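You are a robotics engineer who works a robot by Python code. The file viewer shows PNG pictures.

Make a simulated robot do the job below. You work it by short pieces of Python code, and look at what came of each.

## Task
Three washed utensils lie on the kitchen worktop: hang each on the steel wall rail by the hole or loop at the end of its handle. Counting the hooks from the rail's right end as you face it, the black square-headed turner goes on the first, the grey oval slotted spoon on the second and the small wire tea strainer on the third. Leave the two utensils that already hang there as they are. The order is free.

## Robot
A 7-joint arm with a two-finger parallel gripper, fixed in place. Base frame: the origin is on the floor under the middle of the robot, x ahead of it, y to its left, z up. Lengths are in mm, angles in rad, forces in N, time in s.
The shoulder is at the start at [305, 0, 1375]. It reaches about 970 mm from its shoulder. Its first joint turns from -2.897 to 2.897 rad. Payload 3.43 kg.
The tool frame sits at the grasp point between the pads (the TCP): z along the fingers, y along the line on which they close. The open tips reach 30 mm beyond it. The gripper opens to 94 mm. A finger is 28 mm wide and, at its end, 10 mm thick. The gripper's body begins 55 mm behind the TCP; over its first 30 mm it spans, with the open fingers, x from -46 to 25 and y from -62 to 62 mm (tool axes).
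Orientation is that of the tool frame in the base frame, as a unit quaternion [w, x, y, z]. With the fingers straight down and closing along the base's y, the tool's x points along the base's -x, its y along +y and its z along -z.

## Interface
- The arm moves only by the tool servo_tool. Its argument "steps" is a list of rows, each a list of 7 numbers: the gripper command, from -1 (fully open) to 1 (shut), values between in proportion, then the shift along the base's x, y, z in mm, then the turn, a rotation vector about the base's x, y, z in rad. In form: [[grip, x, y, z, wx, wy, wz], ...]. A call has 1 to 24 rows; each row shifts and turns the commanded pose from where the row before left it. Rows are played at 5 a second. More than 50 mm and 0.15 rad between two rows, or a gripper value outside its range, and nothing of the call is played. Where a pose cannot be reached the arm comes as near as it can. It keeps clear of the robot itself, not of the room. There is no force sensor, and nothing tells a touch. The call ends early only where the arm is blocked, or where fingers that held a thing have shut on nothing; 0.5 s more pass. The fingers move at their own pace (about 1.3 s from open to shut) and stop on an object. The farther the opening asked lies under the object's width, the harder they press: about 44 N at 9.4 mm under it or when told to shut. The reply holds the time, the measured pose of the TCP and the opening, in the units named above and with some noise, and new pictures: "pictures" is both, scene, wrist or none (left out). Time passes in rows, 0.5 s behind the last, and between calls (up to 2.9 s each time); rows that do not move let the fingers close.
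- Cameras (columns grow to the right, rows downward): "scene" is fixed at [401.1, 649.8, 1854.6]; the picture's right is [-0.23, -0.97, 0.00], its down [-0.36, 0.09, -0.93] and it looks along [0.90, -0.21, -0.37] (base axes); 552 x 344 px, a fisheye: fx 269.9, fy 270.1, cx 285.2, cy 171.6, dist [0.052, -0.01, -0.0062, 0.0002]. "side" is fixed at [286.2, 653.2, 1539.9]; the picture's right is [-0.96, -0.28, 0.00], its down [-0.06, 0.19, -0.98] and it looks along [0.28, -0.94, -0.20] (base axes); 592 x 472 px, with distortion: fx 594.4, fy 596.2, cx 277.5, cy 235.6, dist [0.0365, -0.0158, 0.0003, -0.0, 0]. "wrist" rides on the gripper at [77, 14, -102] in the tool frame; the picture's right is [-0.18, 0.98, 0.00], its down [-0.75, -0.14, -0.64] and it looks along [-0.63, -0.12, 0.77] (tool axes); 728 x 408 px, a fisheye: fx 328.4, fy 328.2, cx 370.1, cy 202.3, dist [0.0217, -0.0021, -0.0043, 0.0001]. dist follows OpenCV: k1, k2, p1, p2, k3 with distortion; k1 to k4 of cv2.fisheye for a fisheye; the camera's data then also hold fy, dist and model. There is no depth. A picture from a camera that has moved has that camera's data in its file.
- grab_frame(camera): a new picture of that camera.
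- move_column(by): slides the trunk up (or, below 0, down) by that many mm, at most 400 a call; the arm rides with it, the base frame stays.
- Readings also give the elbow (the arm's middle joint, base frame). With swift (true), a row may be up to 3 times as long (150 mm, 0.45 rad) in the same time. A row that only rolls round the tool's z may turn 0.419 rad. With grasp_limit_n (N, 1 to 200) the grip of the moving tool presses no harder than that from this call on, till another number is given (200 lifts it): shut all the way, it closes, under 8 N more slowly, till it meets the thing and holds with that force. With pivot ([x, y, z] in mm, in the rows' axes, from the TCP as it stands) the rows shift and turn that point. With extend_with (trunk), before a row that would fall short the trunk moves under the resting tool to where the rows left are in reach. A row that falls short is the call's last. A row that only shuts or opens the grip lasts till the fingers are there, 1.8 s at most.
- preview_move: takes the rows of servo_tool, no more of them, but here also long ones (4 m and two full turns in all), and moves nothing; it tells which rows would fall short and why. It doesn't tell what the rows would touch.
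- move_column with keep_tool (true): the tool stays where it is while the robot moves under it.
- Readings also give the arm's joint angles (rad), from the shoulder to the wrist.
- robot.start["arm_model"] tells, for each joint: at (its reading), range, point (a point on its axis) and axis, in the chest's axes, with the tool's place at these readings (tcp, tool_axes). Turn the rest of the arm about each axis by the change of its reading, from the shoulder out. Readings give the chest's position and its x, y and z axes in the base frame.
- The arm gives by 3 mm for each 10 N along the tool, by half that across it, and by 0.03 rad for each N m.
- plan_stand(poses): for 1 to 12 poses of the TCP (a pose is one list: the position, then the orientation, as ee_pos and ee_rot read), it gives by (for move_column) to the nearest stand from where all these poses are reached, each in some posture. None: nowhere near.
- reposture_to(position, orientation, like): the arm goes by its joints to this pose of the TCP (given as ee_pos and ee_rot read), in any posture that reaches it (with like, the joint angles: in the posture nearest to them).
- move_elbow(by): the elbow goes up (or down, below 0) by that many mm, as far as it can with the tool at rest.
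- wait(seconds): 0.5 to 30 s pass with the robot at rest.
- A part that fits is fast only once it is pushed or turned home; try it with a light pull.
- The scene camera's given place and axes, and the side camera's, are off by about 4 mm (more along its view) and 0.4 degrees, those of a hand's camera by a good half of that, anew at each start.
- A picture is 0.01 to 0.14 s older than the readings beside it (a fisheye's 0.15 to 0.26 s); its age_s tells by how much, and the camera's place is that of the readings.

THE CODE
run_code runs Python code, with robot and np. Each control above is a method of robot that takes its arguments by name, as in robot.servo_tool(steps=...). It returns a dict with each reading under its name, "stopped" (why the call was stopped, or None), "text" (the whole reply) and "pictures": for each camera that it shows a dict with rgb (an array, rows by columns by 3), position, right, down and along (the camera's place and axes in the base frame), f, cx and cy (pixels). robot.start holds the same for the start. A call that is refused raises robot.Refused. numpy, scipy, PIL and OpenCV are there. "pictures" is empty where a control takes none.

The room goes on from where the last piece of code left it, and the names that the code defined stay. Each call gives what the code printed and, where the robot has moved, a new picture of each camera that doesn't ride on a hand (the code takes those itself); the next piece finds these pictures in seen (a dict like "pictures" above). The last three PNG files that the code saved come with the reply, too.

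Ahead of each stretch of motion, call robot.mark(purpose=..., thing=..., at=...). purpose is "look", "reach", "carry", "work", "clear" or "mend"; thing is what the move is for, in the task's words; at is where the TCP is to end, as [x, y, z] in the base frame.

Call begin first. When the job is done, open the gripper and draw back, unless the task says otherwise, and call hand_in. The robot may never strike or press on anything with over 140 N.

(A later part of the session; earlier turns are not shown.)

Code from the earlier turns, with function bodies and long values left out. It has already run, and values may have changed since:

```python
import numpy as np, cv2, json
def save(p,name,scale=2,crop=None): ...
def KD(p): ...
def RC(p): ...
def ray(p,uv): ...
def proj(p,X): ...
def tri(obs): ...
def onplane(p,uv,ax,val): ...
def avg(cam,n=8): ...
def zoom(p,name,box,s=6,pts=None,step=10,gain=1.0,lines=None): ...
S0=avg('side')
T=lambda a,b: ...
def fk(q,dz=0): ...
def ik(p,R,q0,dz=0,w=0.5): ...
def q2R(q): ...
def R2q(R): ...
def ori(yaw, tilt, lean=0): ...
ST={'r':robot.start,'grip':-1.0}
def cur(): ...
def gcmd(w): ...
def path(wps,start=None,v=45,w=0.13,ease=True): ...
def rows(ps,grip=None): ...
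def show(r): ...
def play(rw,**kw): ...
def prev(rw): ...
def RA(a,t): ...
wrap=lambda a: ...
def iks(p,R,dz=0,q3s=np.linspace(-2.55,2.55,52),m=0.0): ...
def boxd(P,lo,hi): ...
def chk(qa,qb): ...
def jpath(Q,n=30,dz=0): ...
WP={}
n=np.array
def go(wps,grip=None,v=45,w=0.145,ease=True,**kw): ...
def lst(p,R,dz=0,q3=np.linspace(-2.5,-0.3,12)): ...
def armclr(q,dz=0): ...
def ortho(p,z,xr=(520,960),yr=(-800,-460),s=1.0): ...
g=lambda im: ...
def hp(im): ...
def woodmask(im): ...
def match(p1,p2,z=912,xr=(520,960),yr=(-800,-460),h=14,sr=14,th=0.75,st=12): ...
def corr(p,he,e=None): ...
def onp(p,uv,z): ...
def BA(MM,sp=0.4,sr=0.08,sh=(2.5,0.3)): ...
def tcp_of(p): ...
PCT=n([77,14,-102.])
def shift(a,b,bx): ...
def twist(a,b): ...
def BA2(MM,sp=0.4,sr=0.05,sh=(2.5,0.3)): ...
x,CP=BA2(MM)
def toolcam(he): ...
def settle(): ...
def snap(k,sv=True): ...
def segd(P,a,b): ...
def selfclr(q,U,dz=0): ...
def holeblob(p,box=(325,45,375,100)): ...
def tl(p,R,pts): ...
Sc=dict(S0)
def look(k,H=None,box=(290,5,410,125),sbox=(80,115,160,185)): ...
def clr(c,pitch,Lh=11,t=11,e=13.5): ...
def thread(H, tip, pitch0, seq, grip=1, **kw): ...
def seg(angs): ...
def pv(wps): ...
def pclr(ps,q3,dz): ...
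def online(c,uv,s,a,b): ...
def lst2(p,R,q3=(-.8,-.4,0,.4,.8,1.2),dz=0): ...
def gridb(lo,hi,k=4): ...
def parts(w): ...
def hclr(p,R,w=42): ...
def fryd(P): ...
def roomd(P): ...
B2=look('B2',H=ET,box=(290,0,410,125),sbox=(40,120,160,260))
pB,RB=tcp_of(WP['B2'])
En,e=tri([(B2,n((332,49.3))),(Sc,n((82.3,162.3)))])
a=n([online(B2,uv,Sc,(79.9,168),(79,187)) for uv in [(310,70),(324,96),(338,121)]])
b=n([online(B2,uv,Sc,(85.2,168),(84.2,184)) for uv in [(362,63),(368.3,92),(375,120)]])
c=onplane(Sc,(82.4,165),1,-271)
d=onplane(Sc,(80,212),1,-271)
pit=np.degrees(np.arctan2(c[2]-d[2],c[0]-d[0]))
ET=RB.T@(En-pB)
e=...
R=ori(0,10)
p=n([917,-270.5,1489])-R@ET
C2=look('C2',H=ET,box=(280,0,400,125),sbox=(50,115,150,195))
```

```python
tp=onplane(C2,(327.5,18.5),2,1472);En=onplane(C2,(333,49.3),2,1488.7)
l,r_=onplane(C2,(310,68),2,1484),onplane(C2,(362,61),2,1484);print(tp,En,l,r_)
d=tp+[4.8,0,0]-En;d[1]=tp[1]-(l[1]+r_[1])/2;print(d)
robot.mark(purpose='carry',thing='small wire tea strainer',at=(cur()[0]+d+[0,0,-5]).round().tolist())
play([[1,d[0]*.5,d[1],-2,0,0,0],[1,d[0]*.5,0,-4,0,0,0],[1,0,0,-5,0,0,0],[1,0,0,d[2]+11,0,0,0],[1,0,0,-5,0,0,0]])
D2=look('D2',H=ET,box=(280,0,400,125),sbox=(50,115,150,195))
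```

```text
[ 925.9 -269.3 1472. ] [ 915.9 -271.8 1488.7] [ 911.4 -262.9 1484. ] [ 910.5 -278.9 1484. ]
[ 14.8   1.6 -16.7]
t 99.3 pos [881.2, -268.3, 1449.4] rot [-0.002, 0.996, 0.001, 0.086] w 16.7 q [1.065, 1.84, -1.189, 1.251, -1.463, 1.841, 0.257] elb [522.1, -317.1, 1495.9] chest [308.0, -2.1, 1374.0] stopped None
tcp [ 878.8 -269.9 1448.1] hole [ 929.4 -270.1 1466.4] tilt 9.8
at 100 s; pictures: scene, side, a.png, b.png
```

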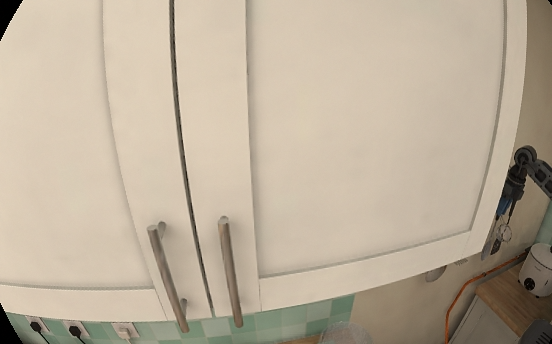

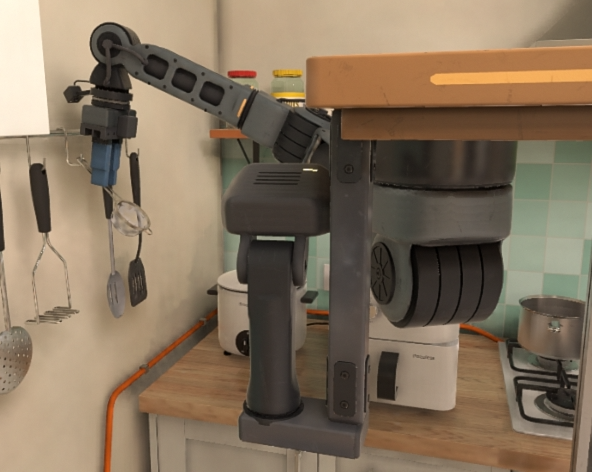

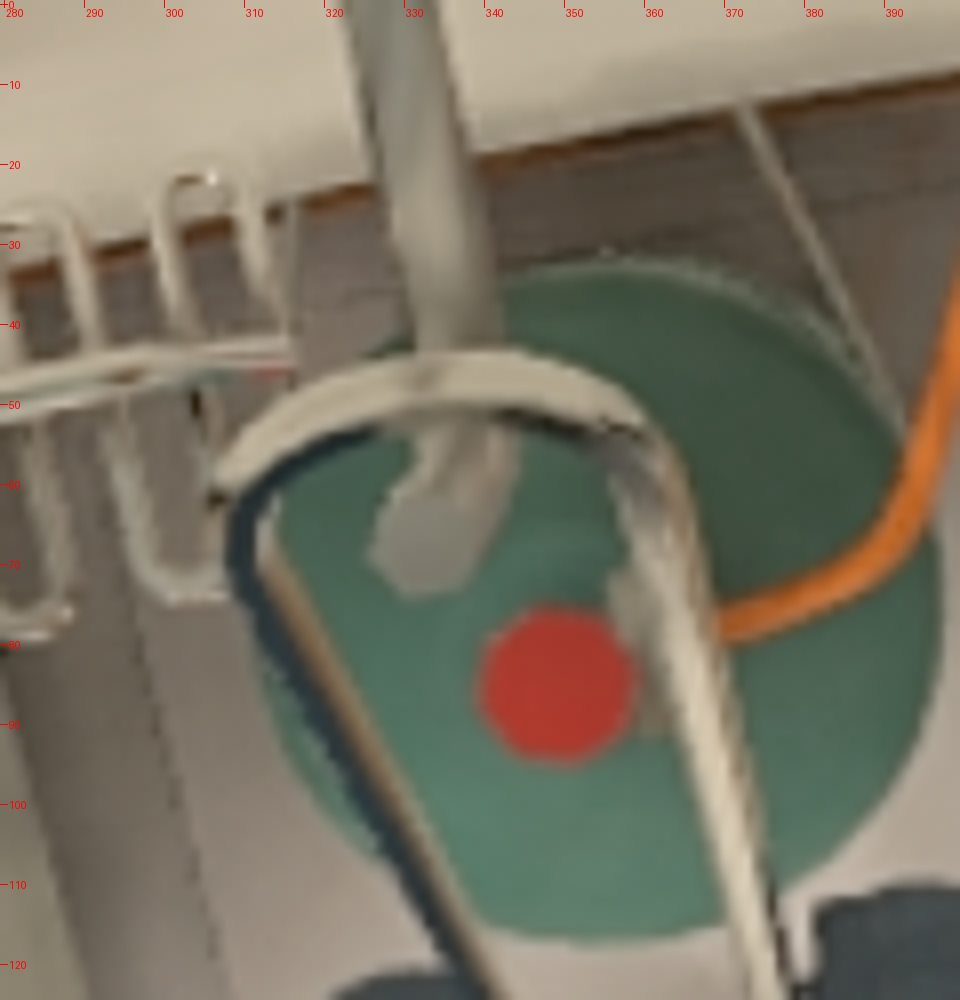

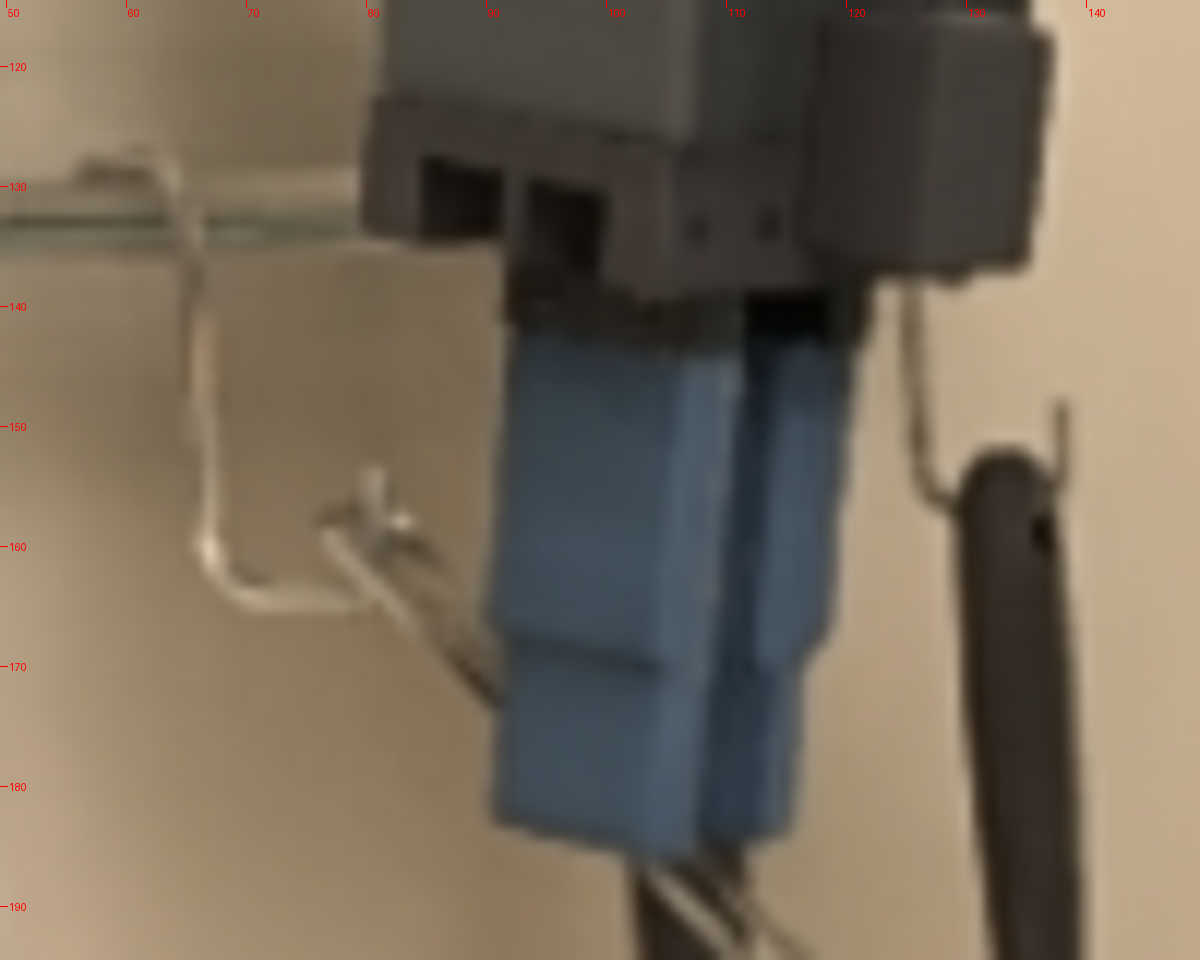

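```python
p,R=tcp_of(WP['D2']);T3=p+R@ET-[4.9,0,-5.6];print(T3,onplane(D2,(332,67.5),2,1472))
robot.mark(purpose='carry',thing='small wire tea strainer',at=[912,-270,1410])
thread(ET,T3,43.5,[(45,5.6,-8.5),(49,6.8,-11),(54,8,-12.7),(60,9.2,-13.7),(66,10.5,-14.3),(72,11.8,-14.6),(78,12.8,-14.8),(82,13.3,-15),(84,13.5,-15.2)])
E2=look('E2',H=ET,box=(280,0,400,125),sbox=(40,120,160,260))
```

```text
[ 924.48606561 -270.09679255 1471.95793256] [ 924.9 -269.9 1472. ]
t 102.1 pos [914.1, -269.7, 1411.6] rot [-0.003, 0.905, 0.004, 0.426] w 16.7 q [1.293, 1.553, -1.114, 1.744, -1.871, 1.218, 0.433] elb [450.4, -376.5, 1384.7] chest [307.7, -2.1, 1374.1] stopped None
tcp [ 911.7 -270.4 1410.9] hole [ 938.4 -270.4 1457.6] tilt 50.1
at 103 s; pictures: scene, side, a.png, b.png
```

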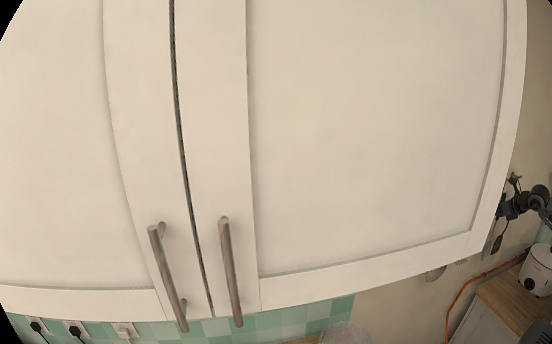

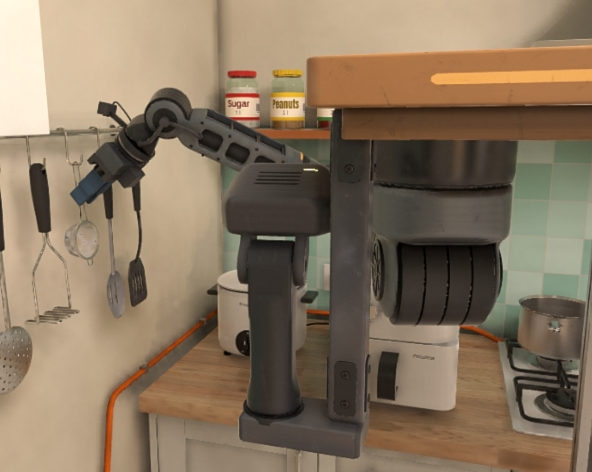

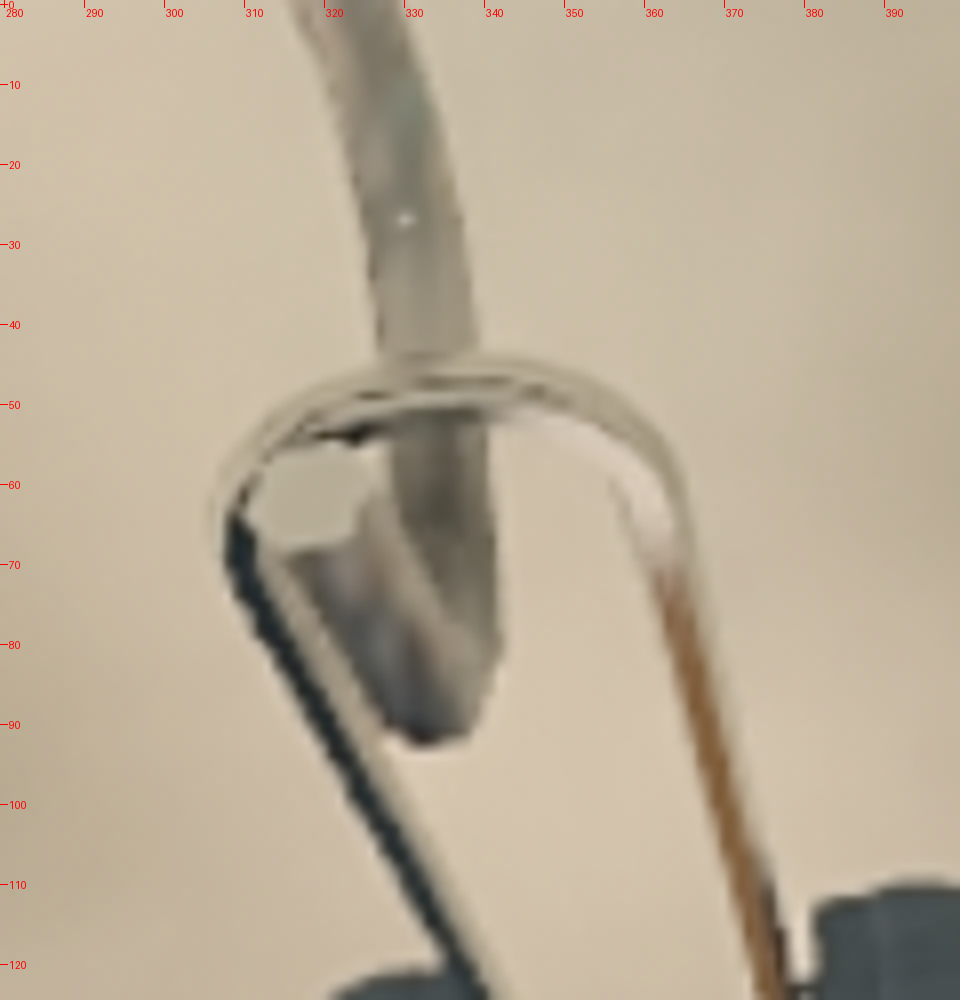

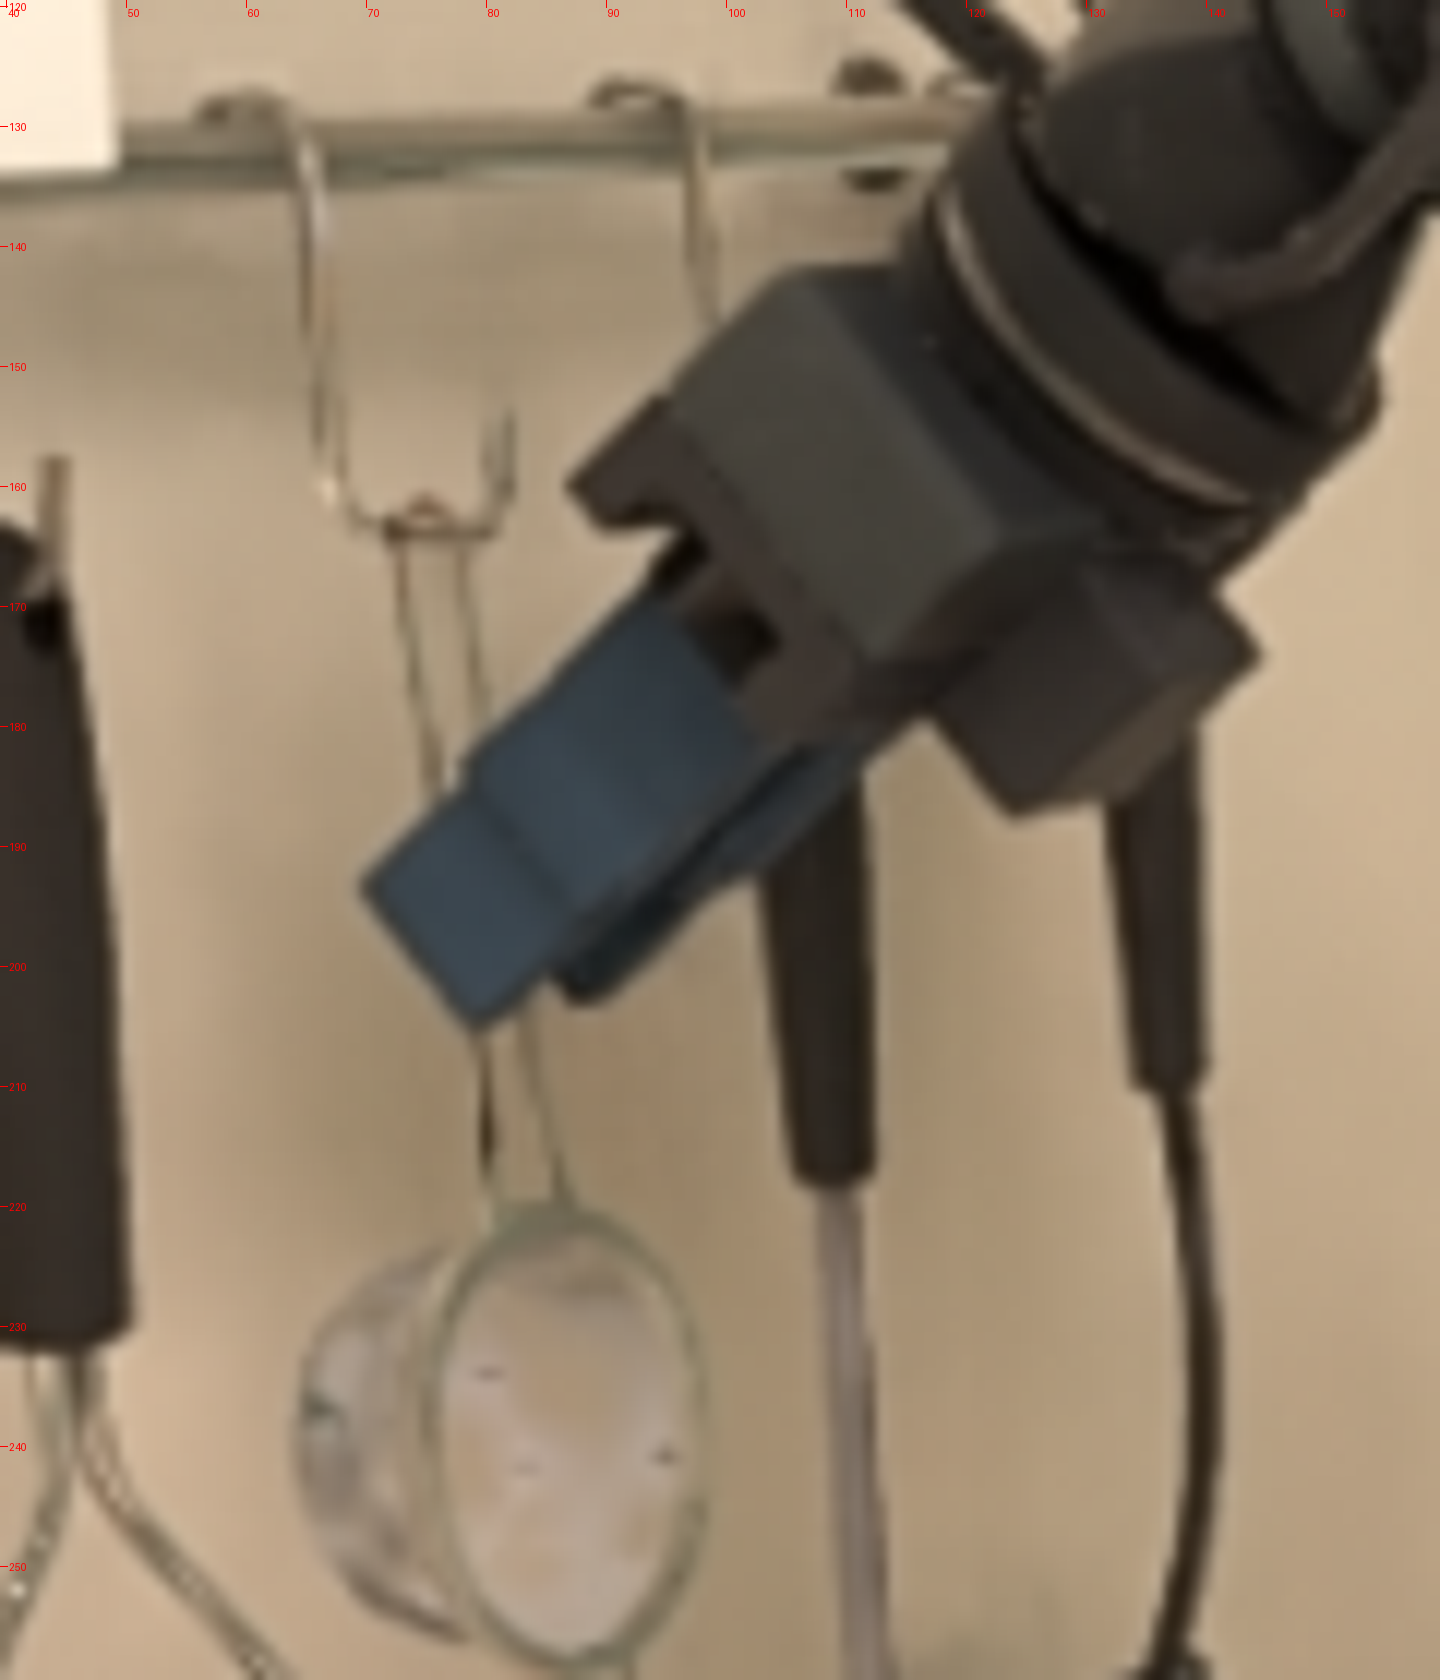

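```python
robot.mark(purpose='clear',thing='small wire tea strainer',at=[775,-280,1415])
G=gcmd(45)
play([[1,0,0,-1,0,0,0],[G,0,0,0,0,0,0],[G,-18,0,2,0,0,0],[G,-35,0,2,0,-.04,0],[-1,-40,-4,0,0,-.12,0],[-1,-32,-4,0,0,-.14,0],[-1,-14,-2,0,0,-.1,0]],grasp_limit_n=200)
r=robot.wait(seconds=2);ST['r']=r;show(r)
Fw=avg('wrist');Fs_=avg('side');save(Fw,'w.png',2);zoom(Fs_,'a.png',(0,110,170,400),4,step=20)
save(np.hstack([S0['rgb'],Fs_['rgb']]),'b.png',1.5)
for nm,bx in [('fryer',(378,345,462,412)),('cooker',(205,265,247,350)),('masher',(20,160,60,330)),('skimmer',(0,320,36,400))]: print(nm,shift(S0,Fs_,bx))
```

```text
t 105.8 pos [773.9, -280.0, 1415.1] rot [-0.003, 0.803, 0.001, 0.596] w 94.2 q [1.658, 1.255, -1.035, 2.244, -2.084, 1.026, 0.494] elb [305.3, -390.3, 1267.7] chest [307.4, -2.2, 1374.1] stopped None
t 107.8 pos [773.6, -278.6, 1413.8] rot [-0.003, 0.803, 0.001, 0.596] w 94.2 q [1.658, 1.253, -1.037, 2.246, -2.086, 1.028, 0.496] elb [303.7, -389.7, 1269.1] chest [307.4, -2.2, 1374.1] stopped None
fryer [-0.02  0.13]
cooker [0.63 0.02]
masher [-0.08  0.08]
skimmer [0.06 0.07]
at 108 s; pictures: scene, side, w.png, a.png, b.png
```

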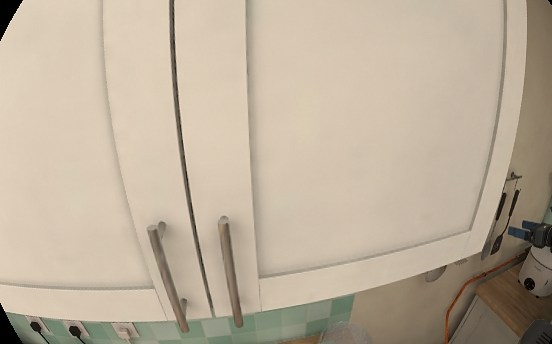

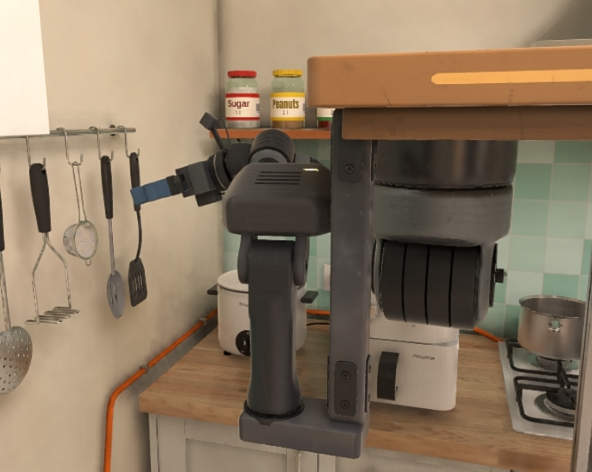

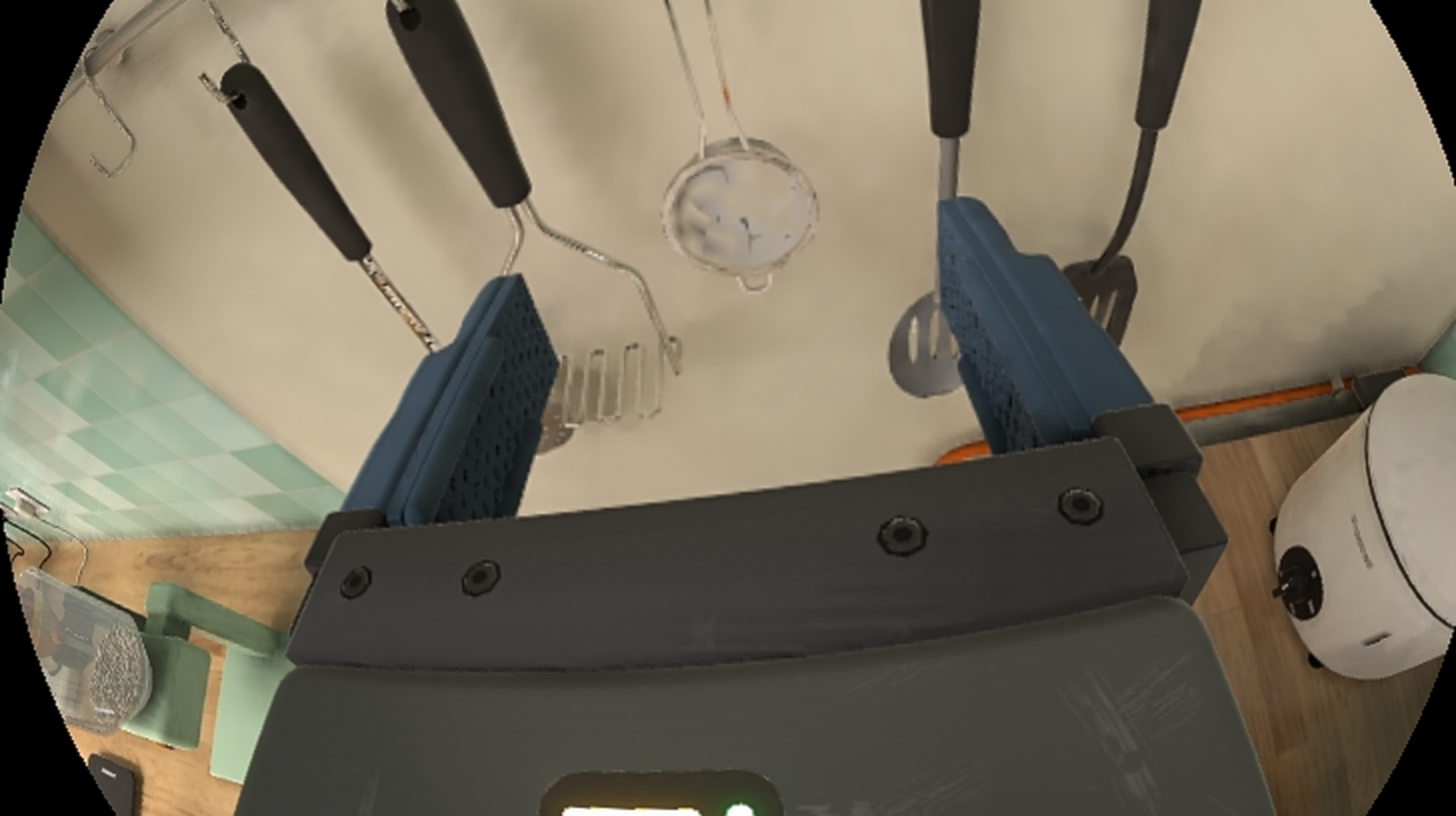

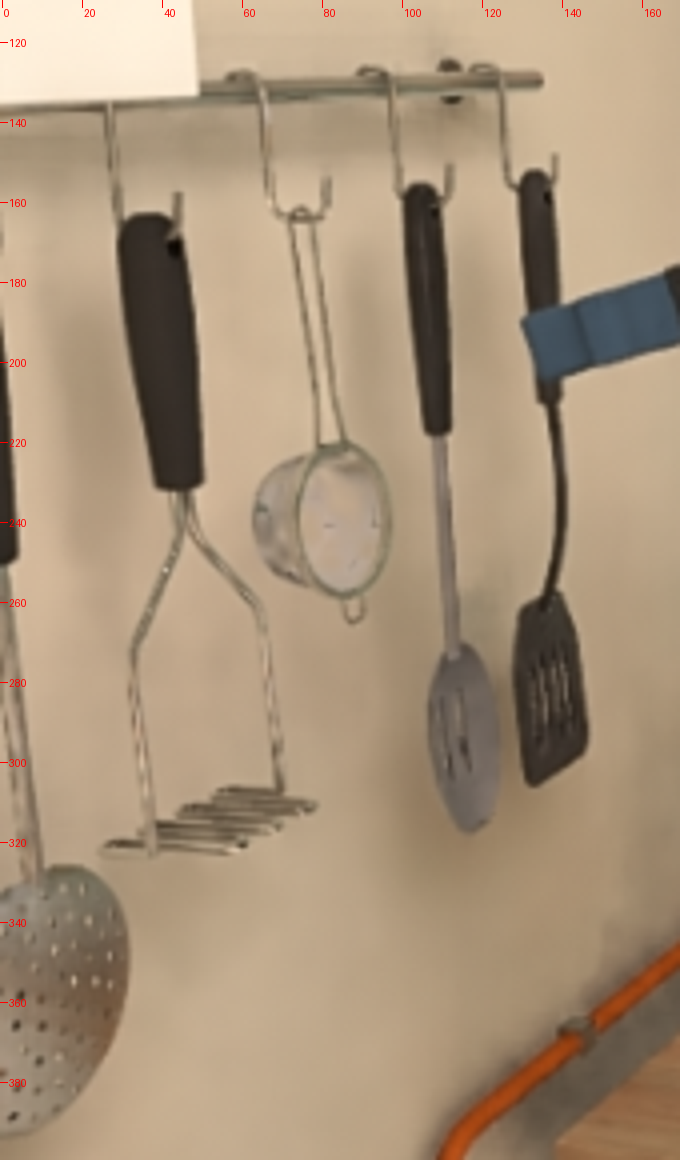

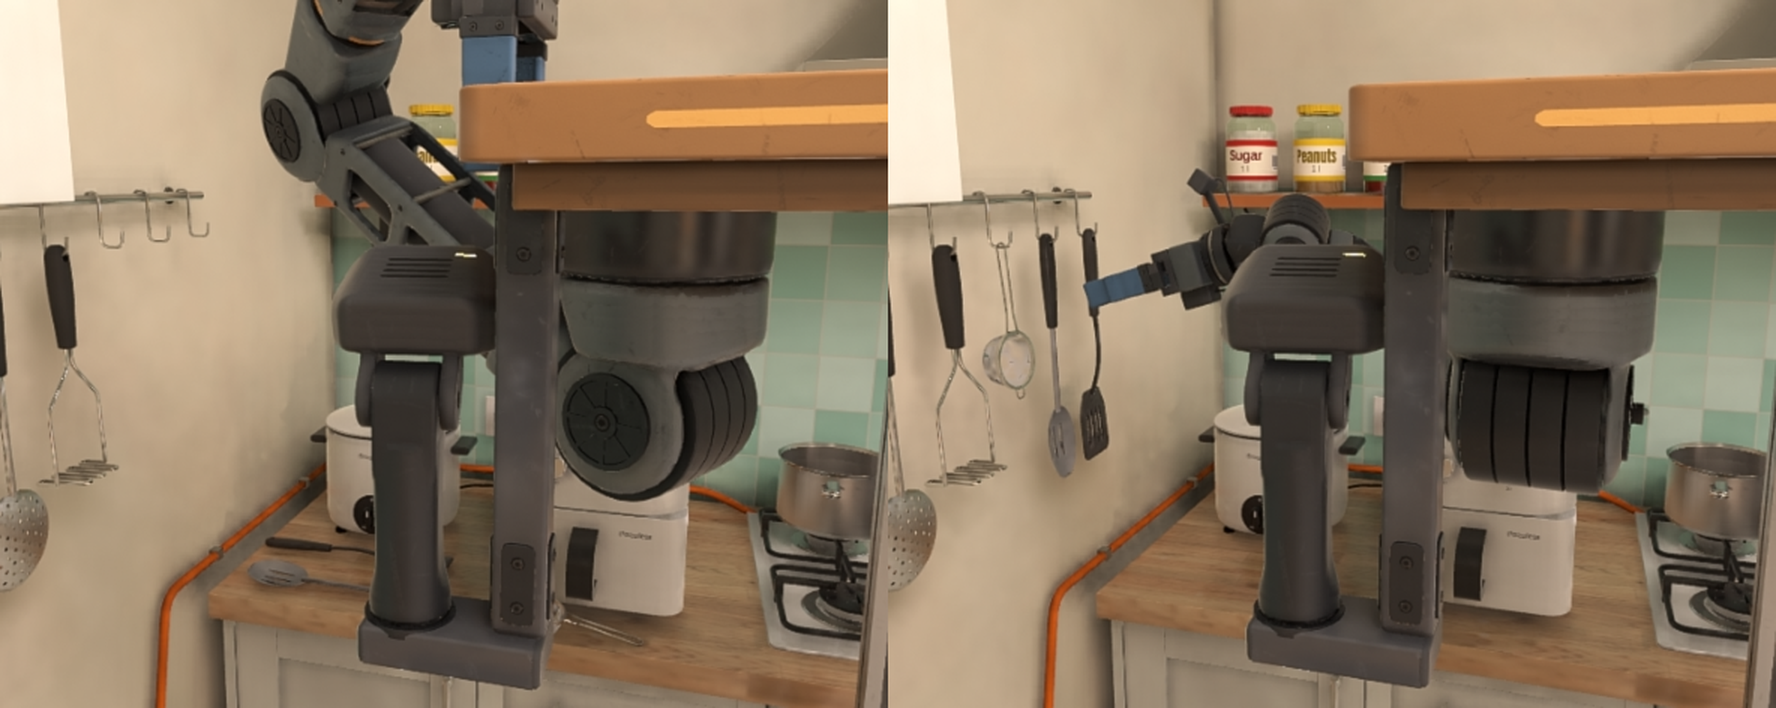

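Request:
hand_in()

```text
Handed in.
```

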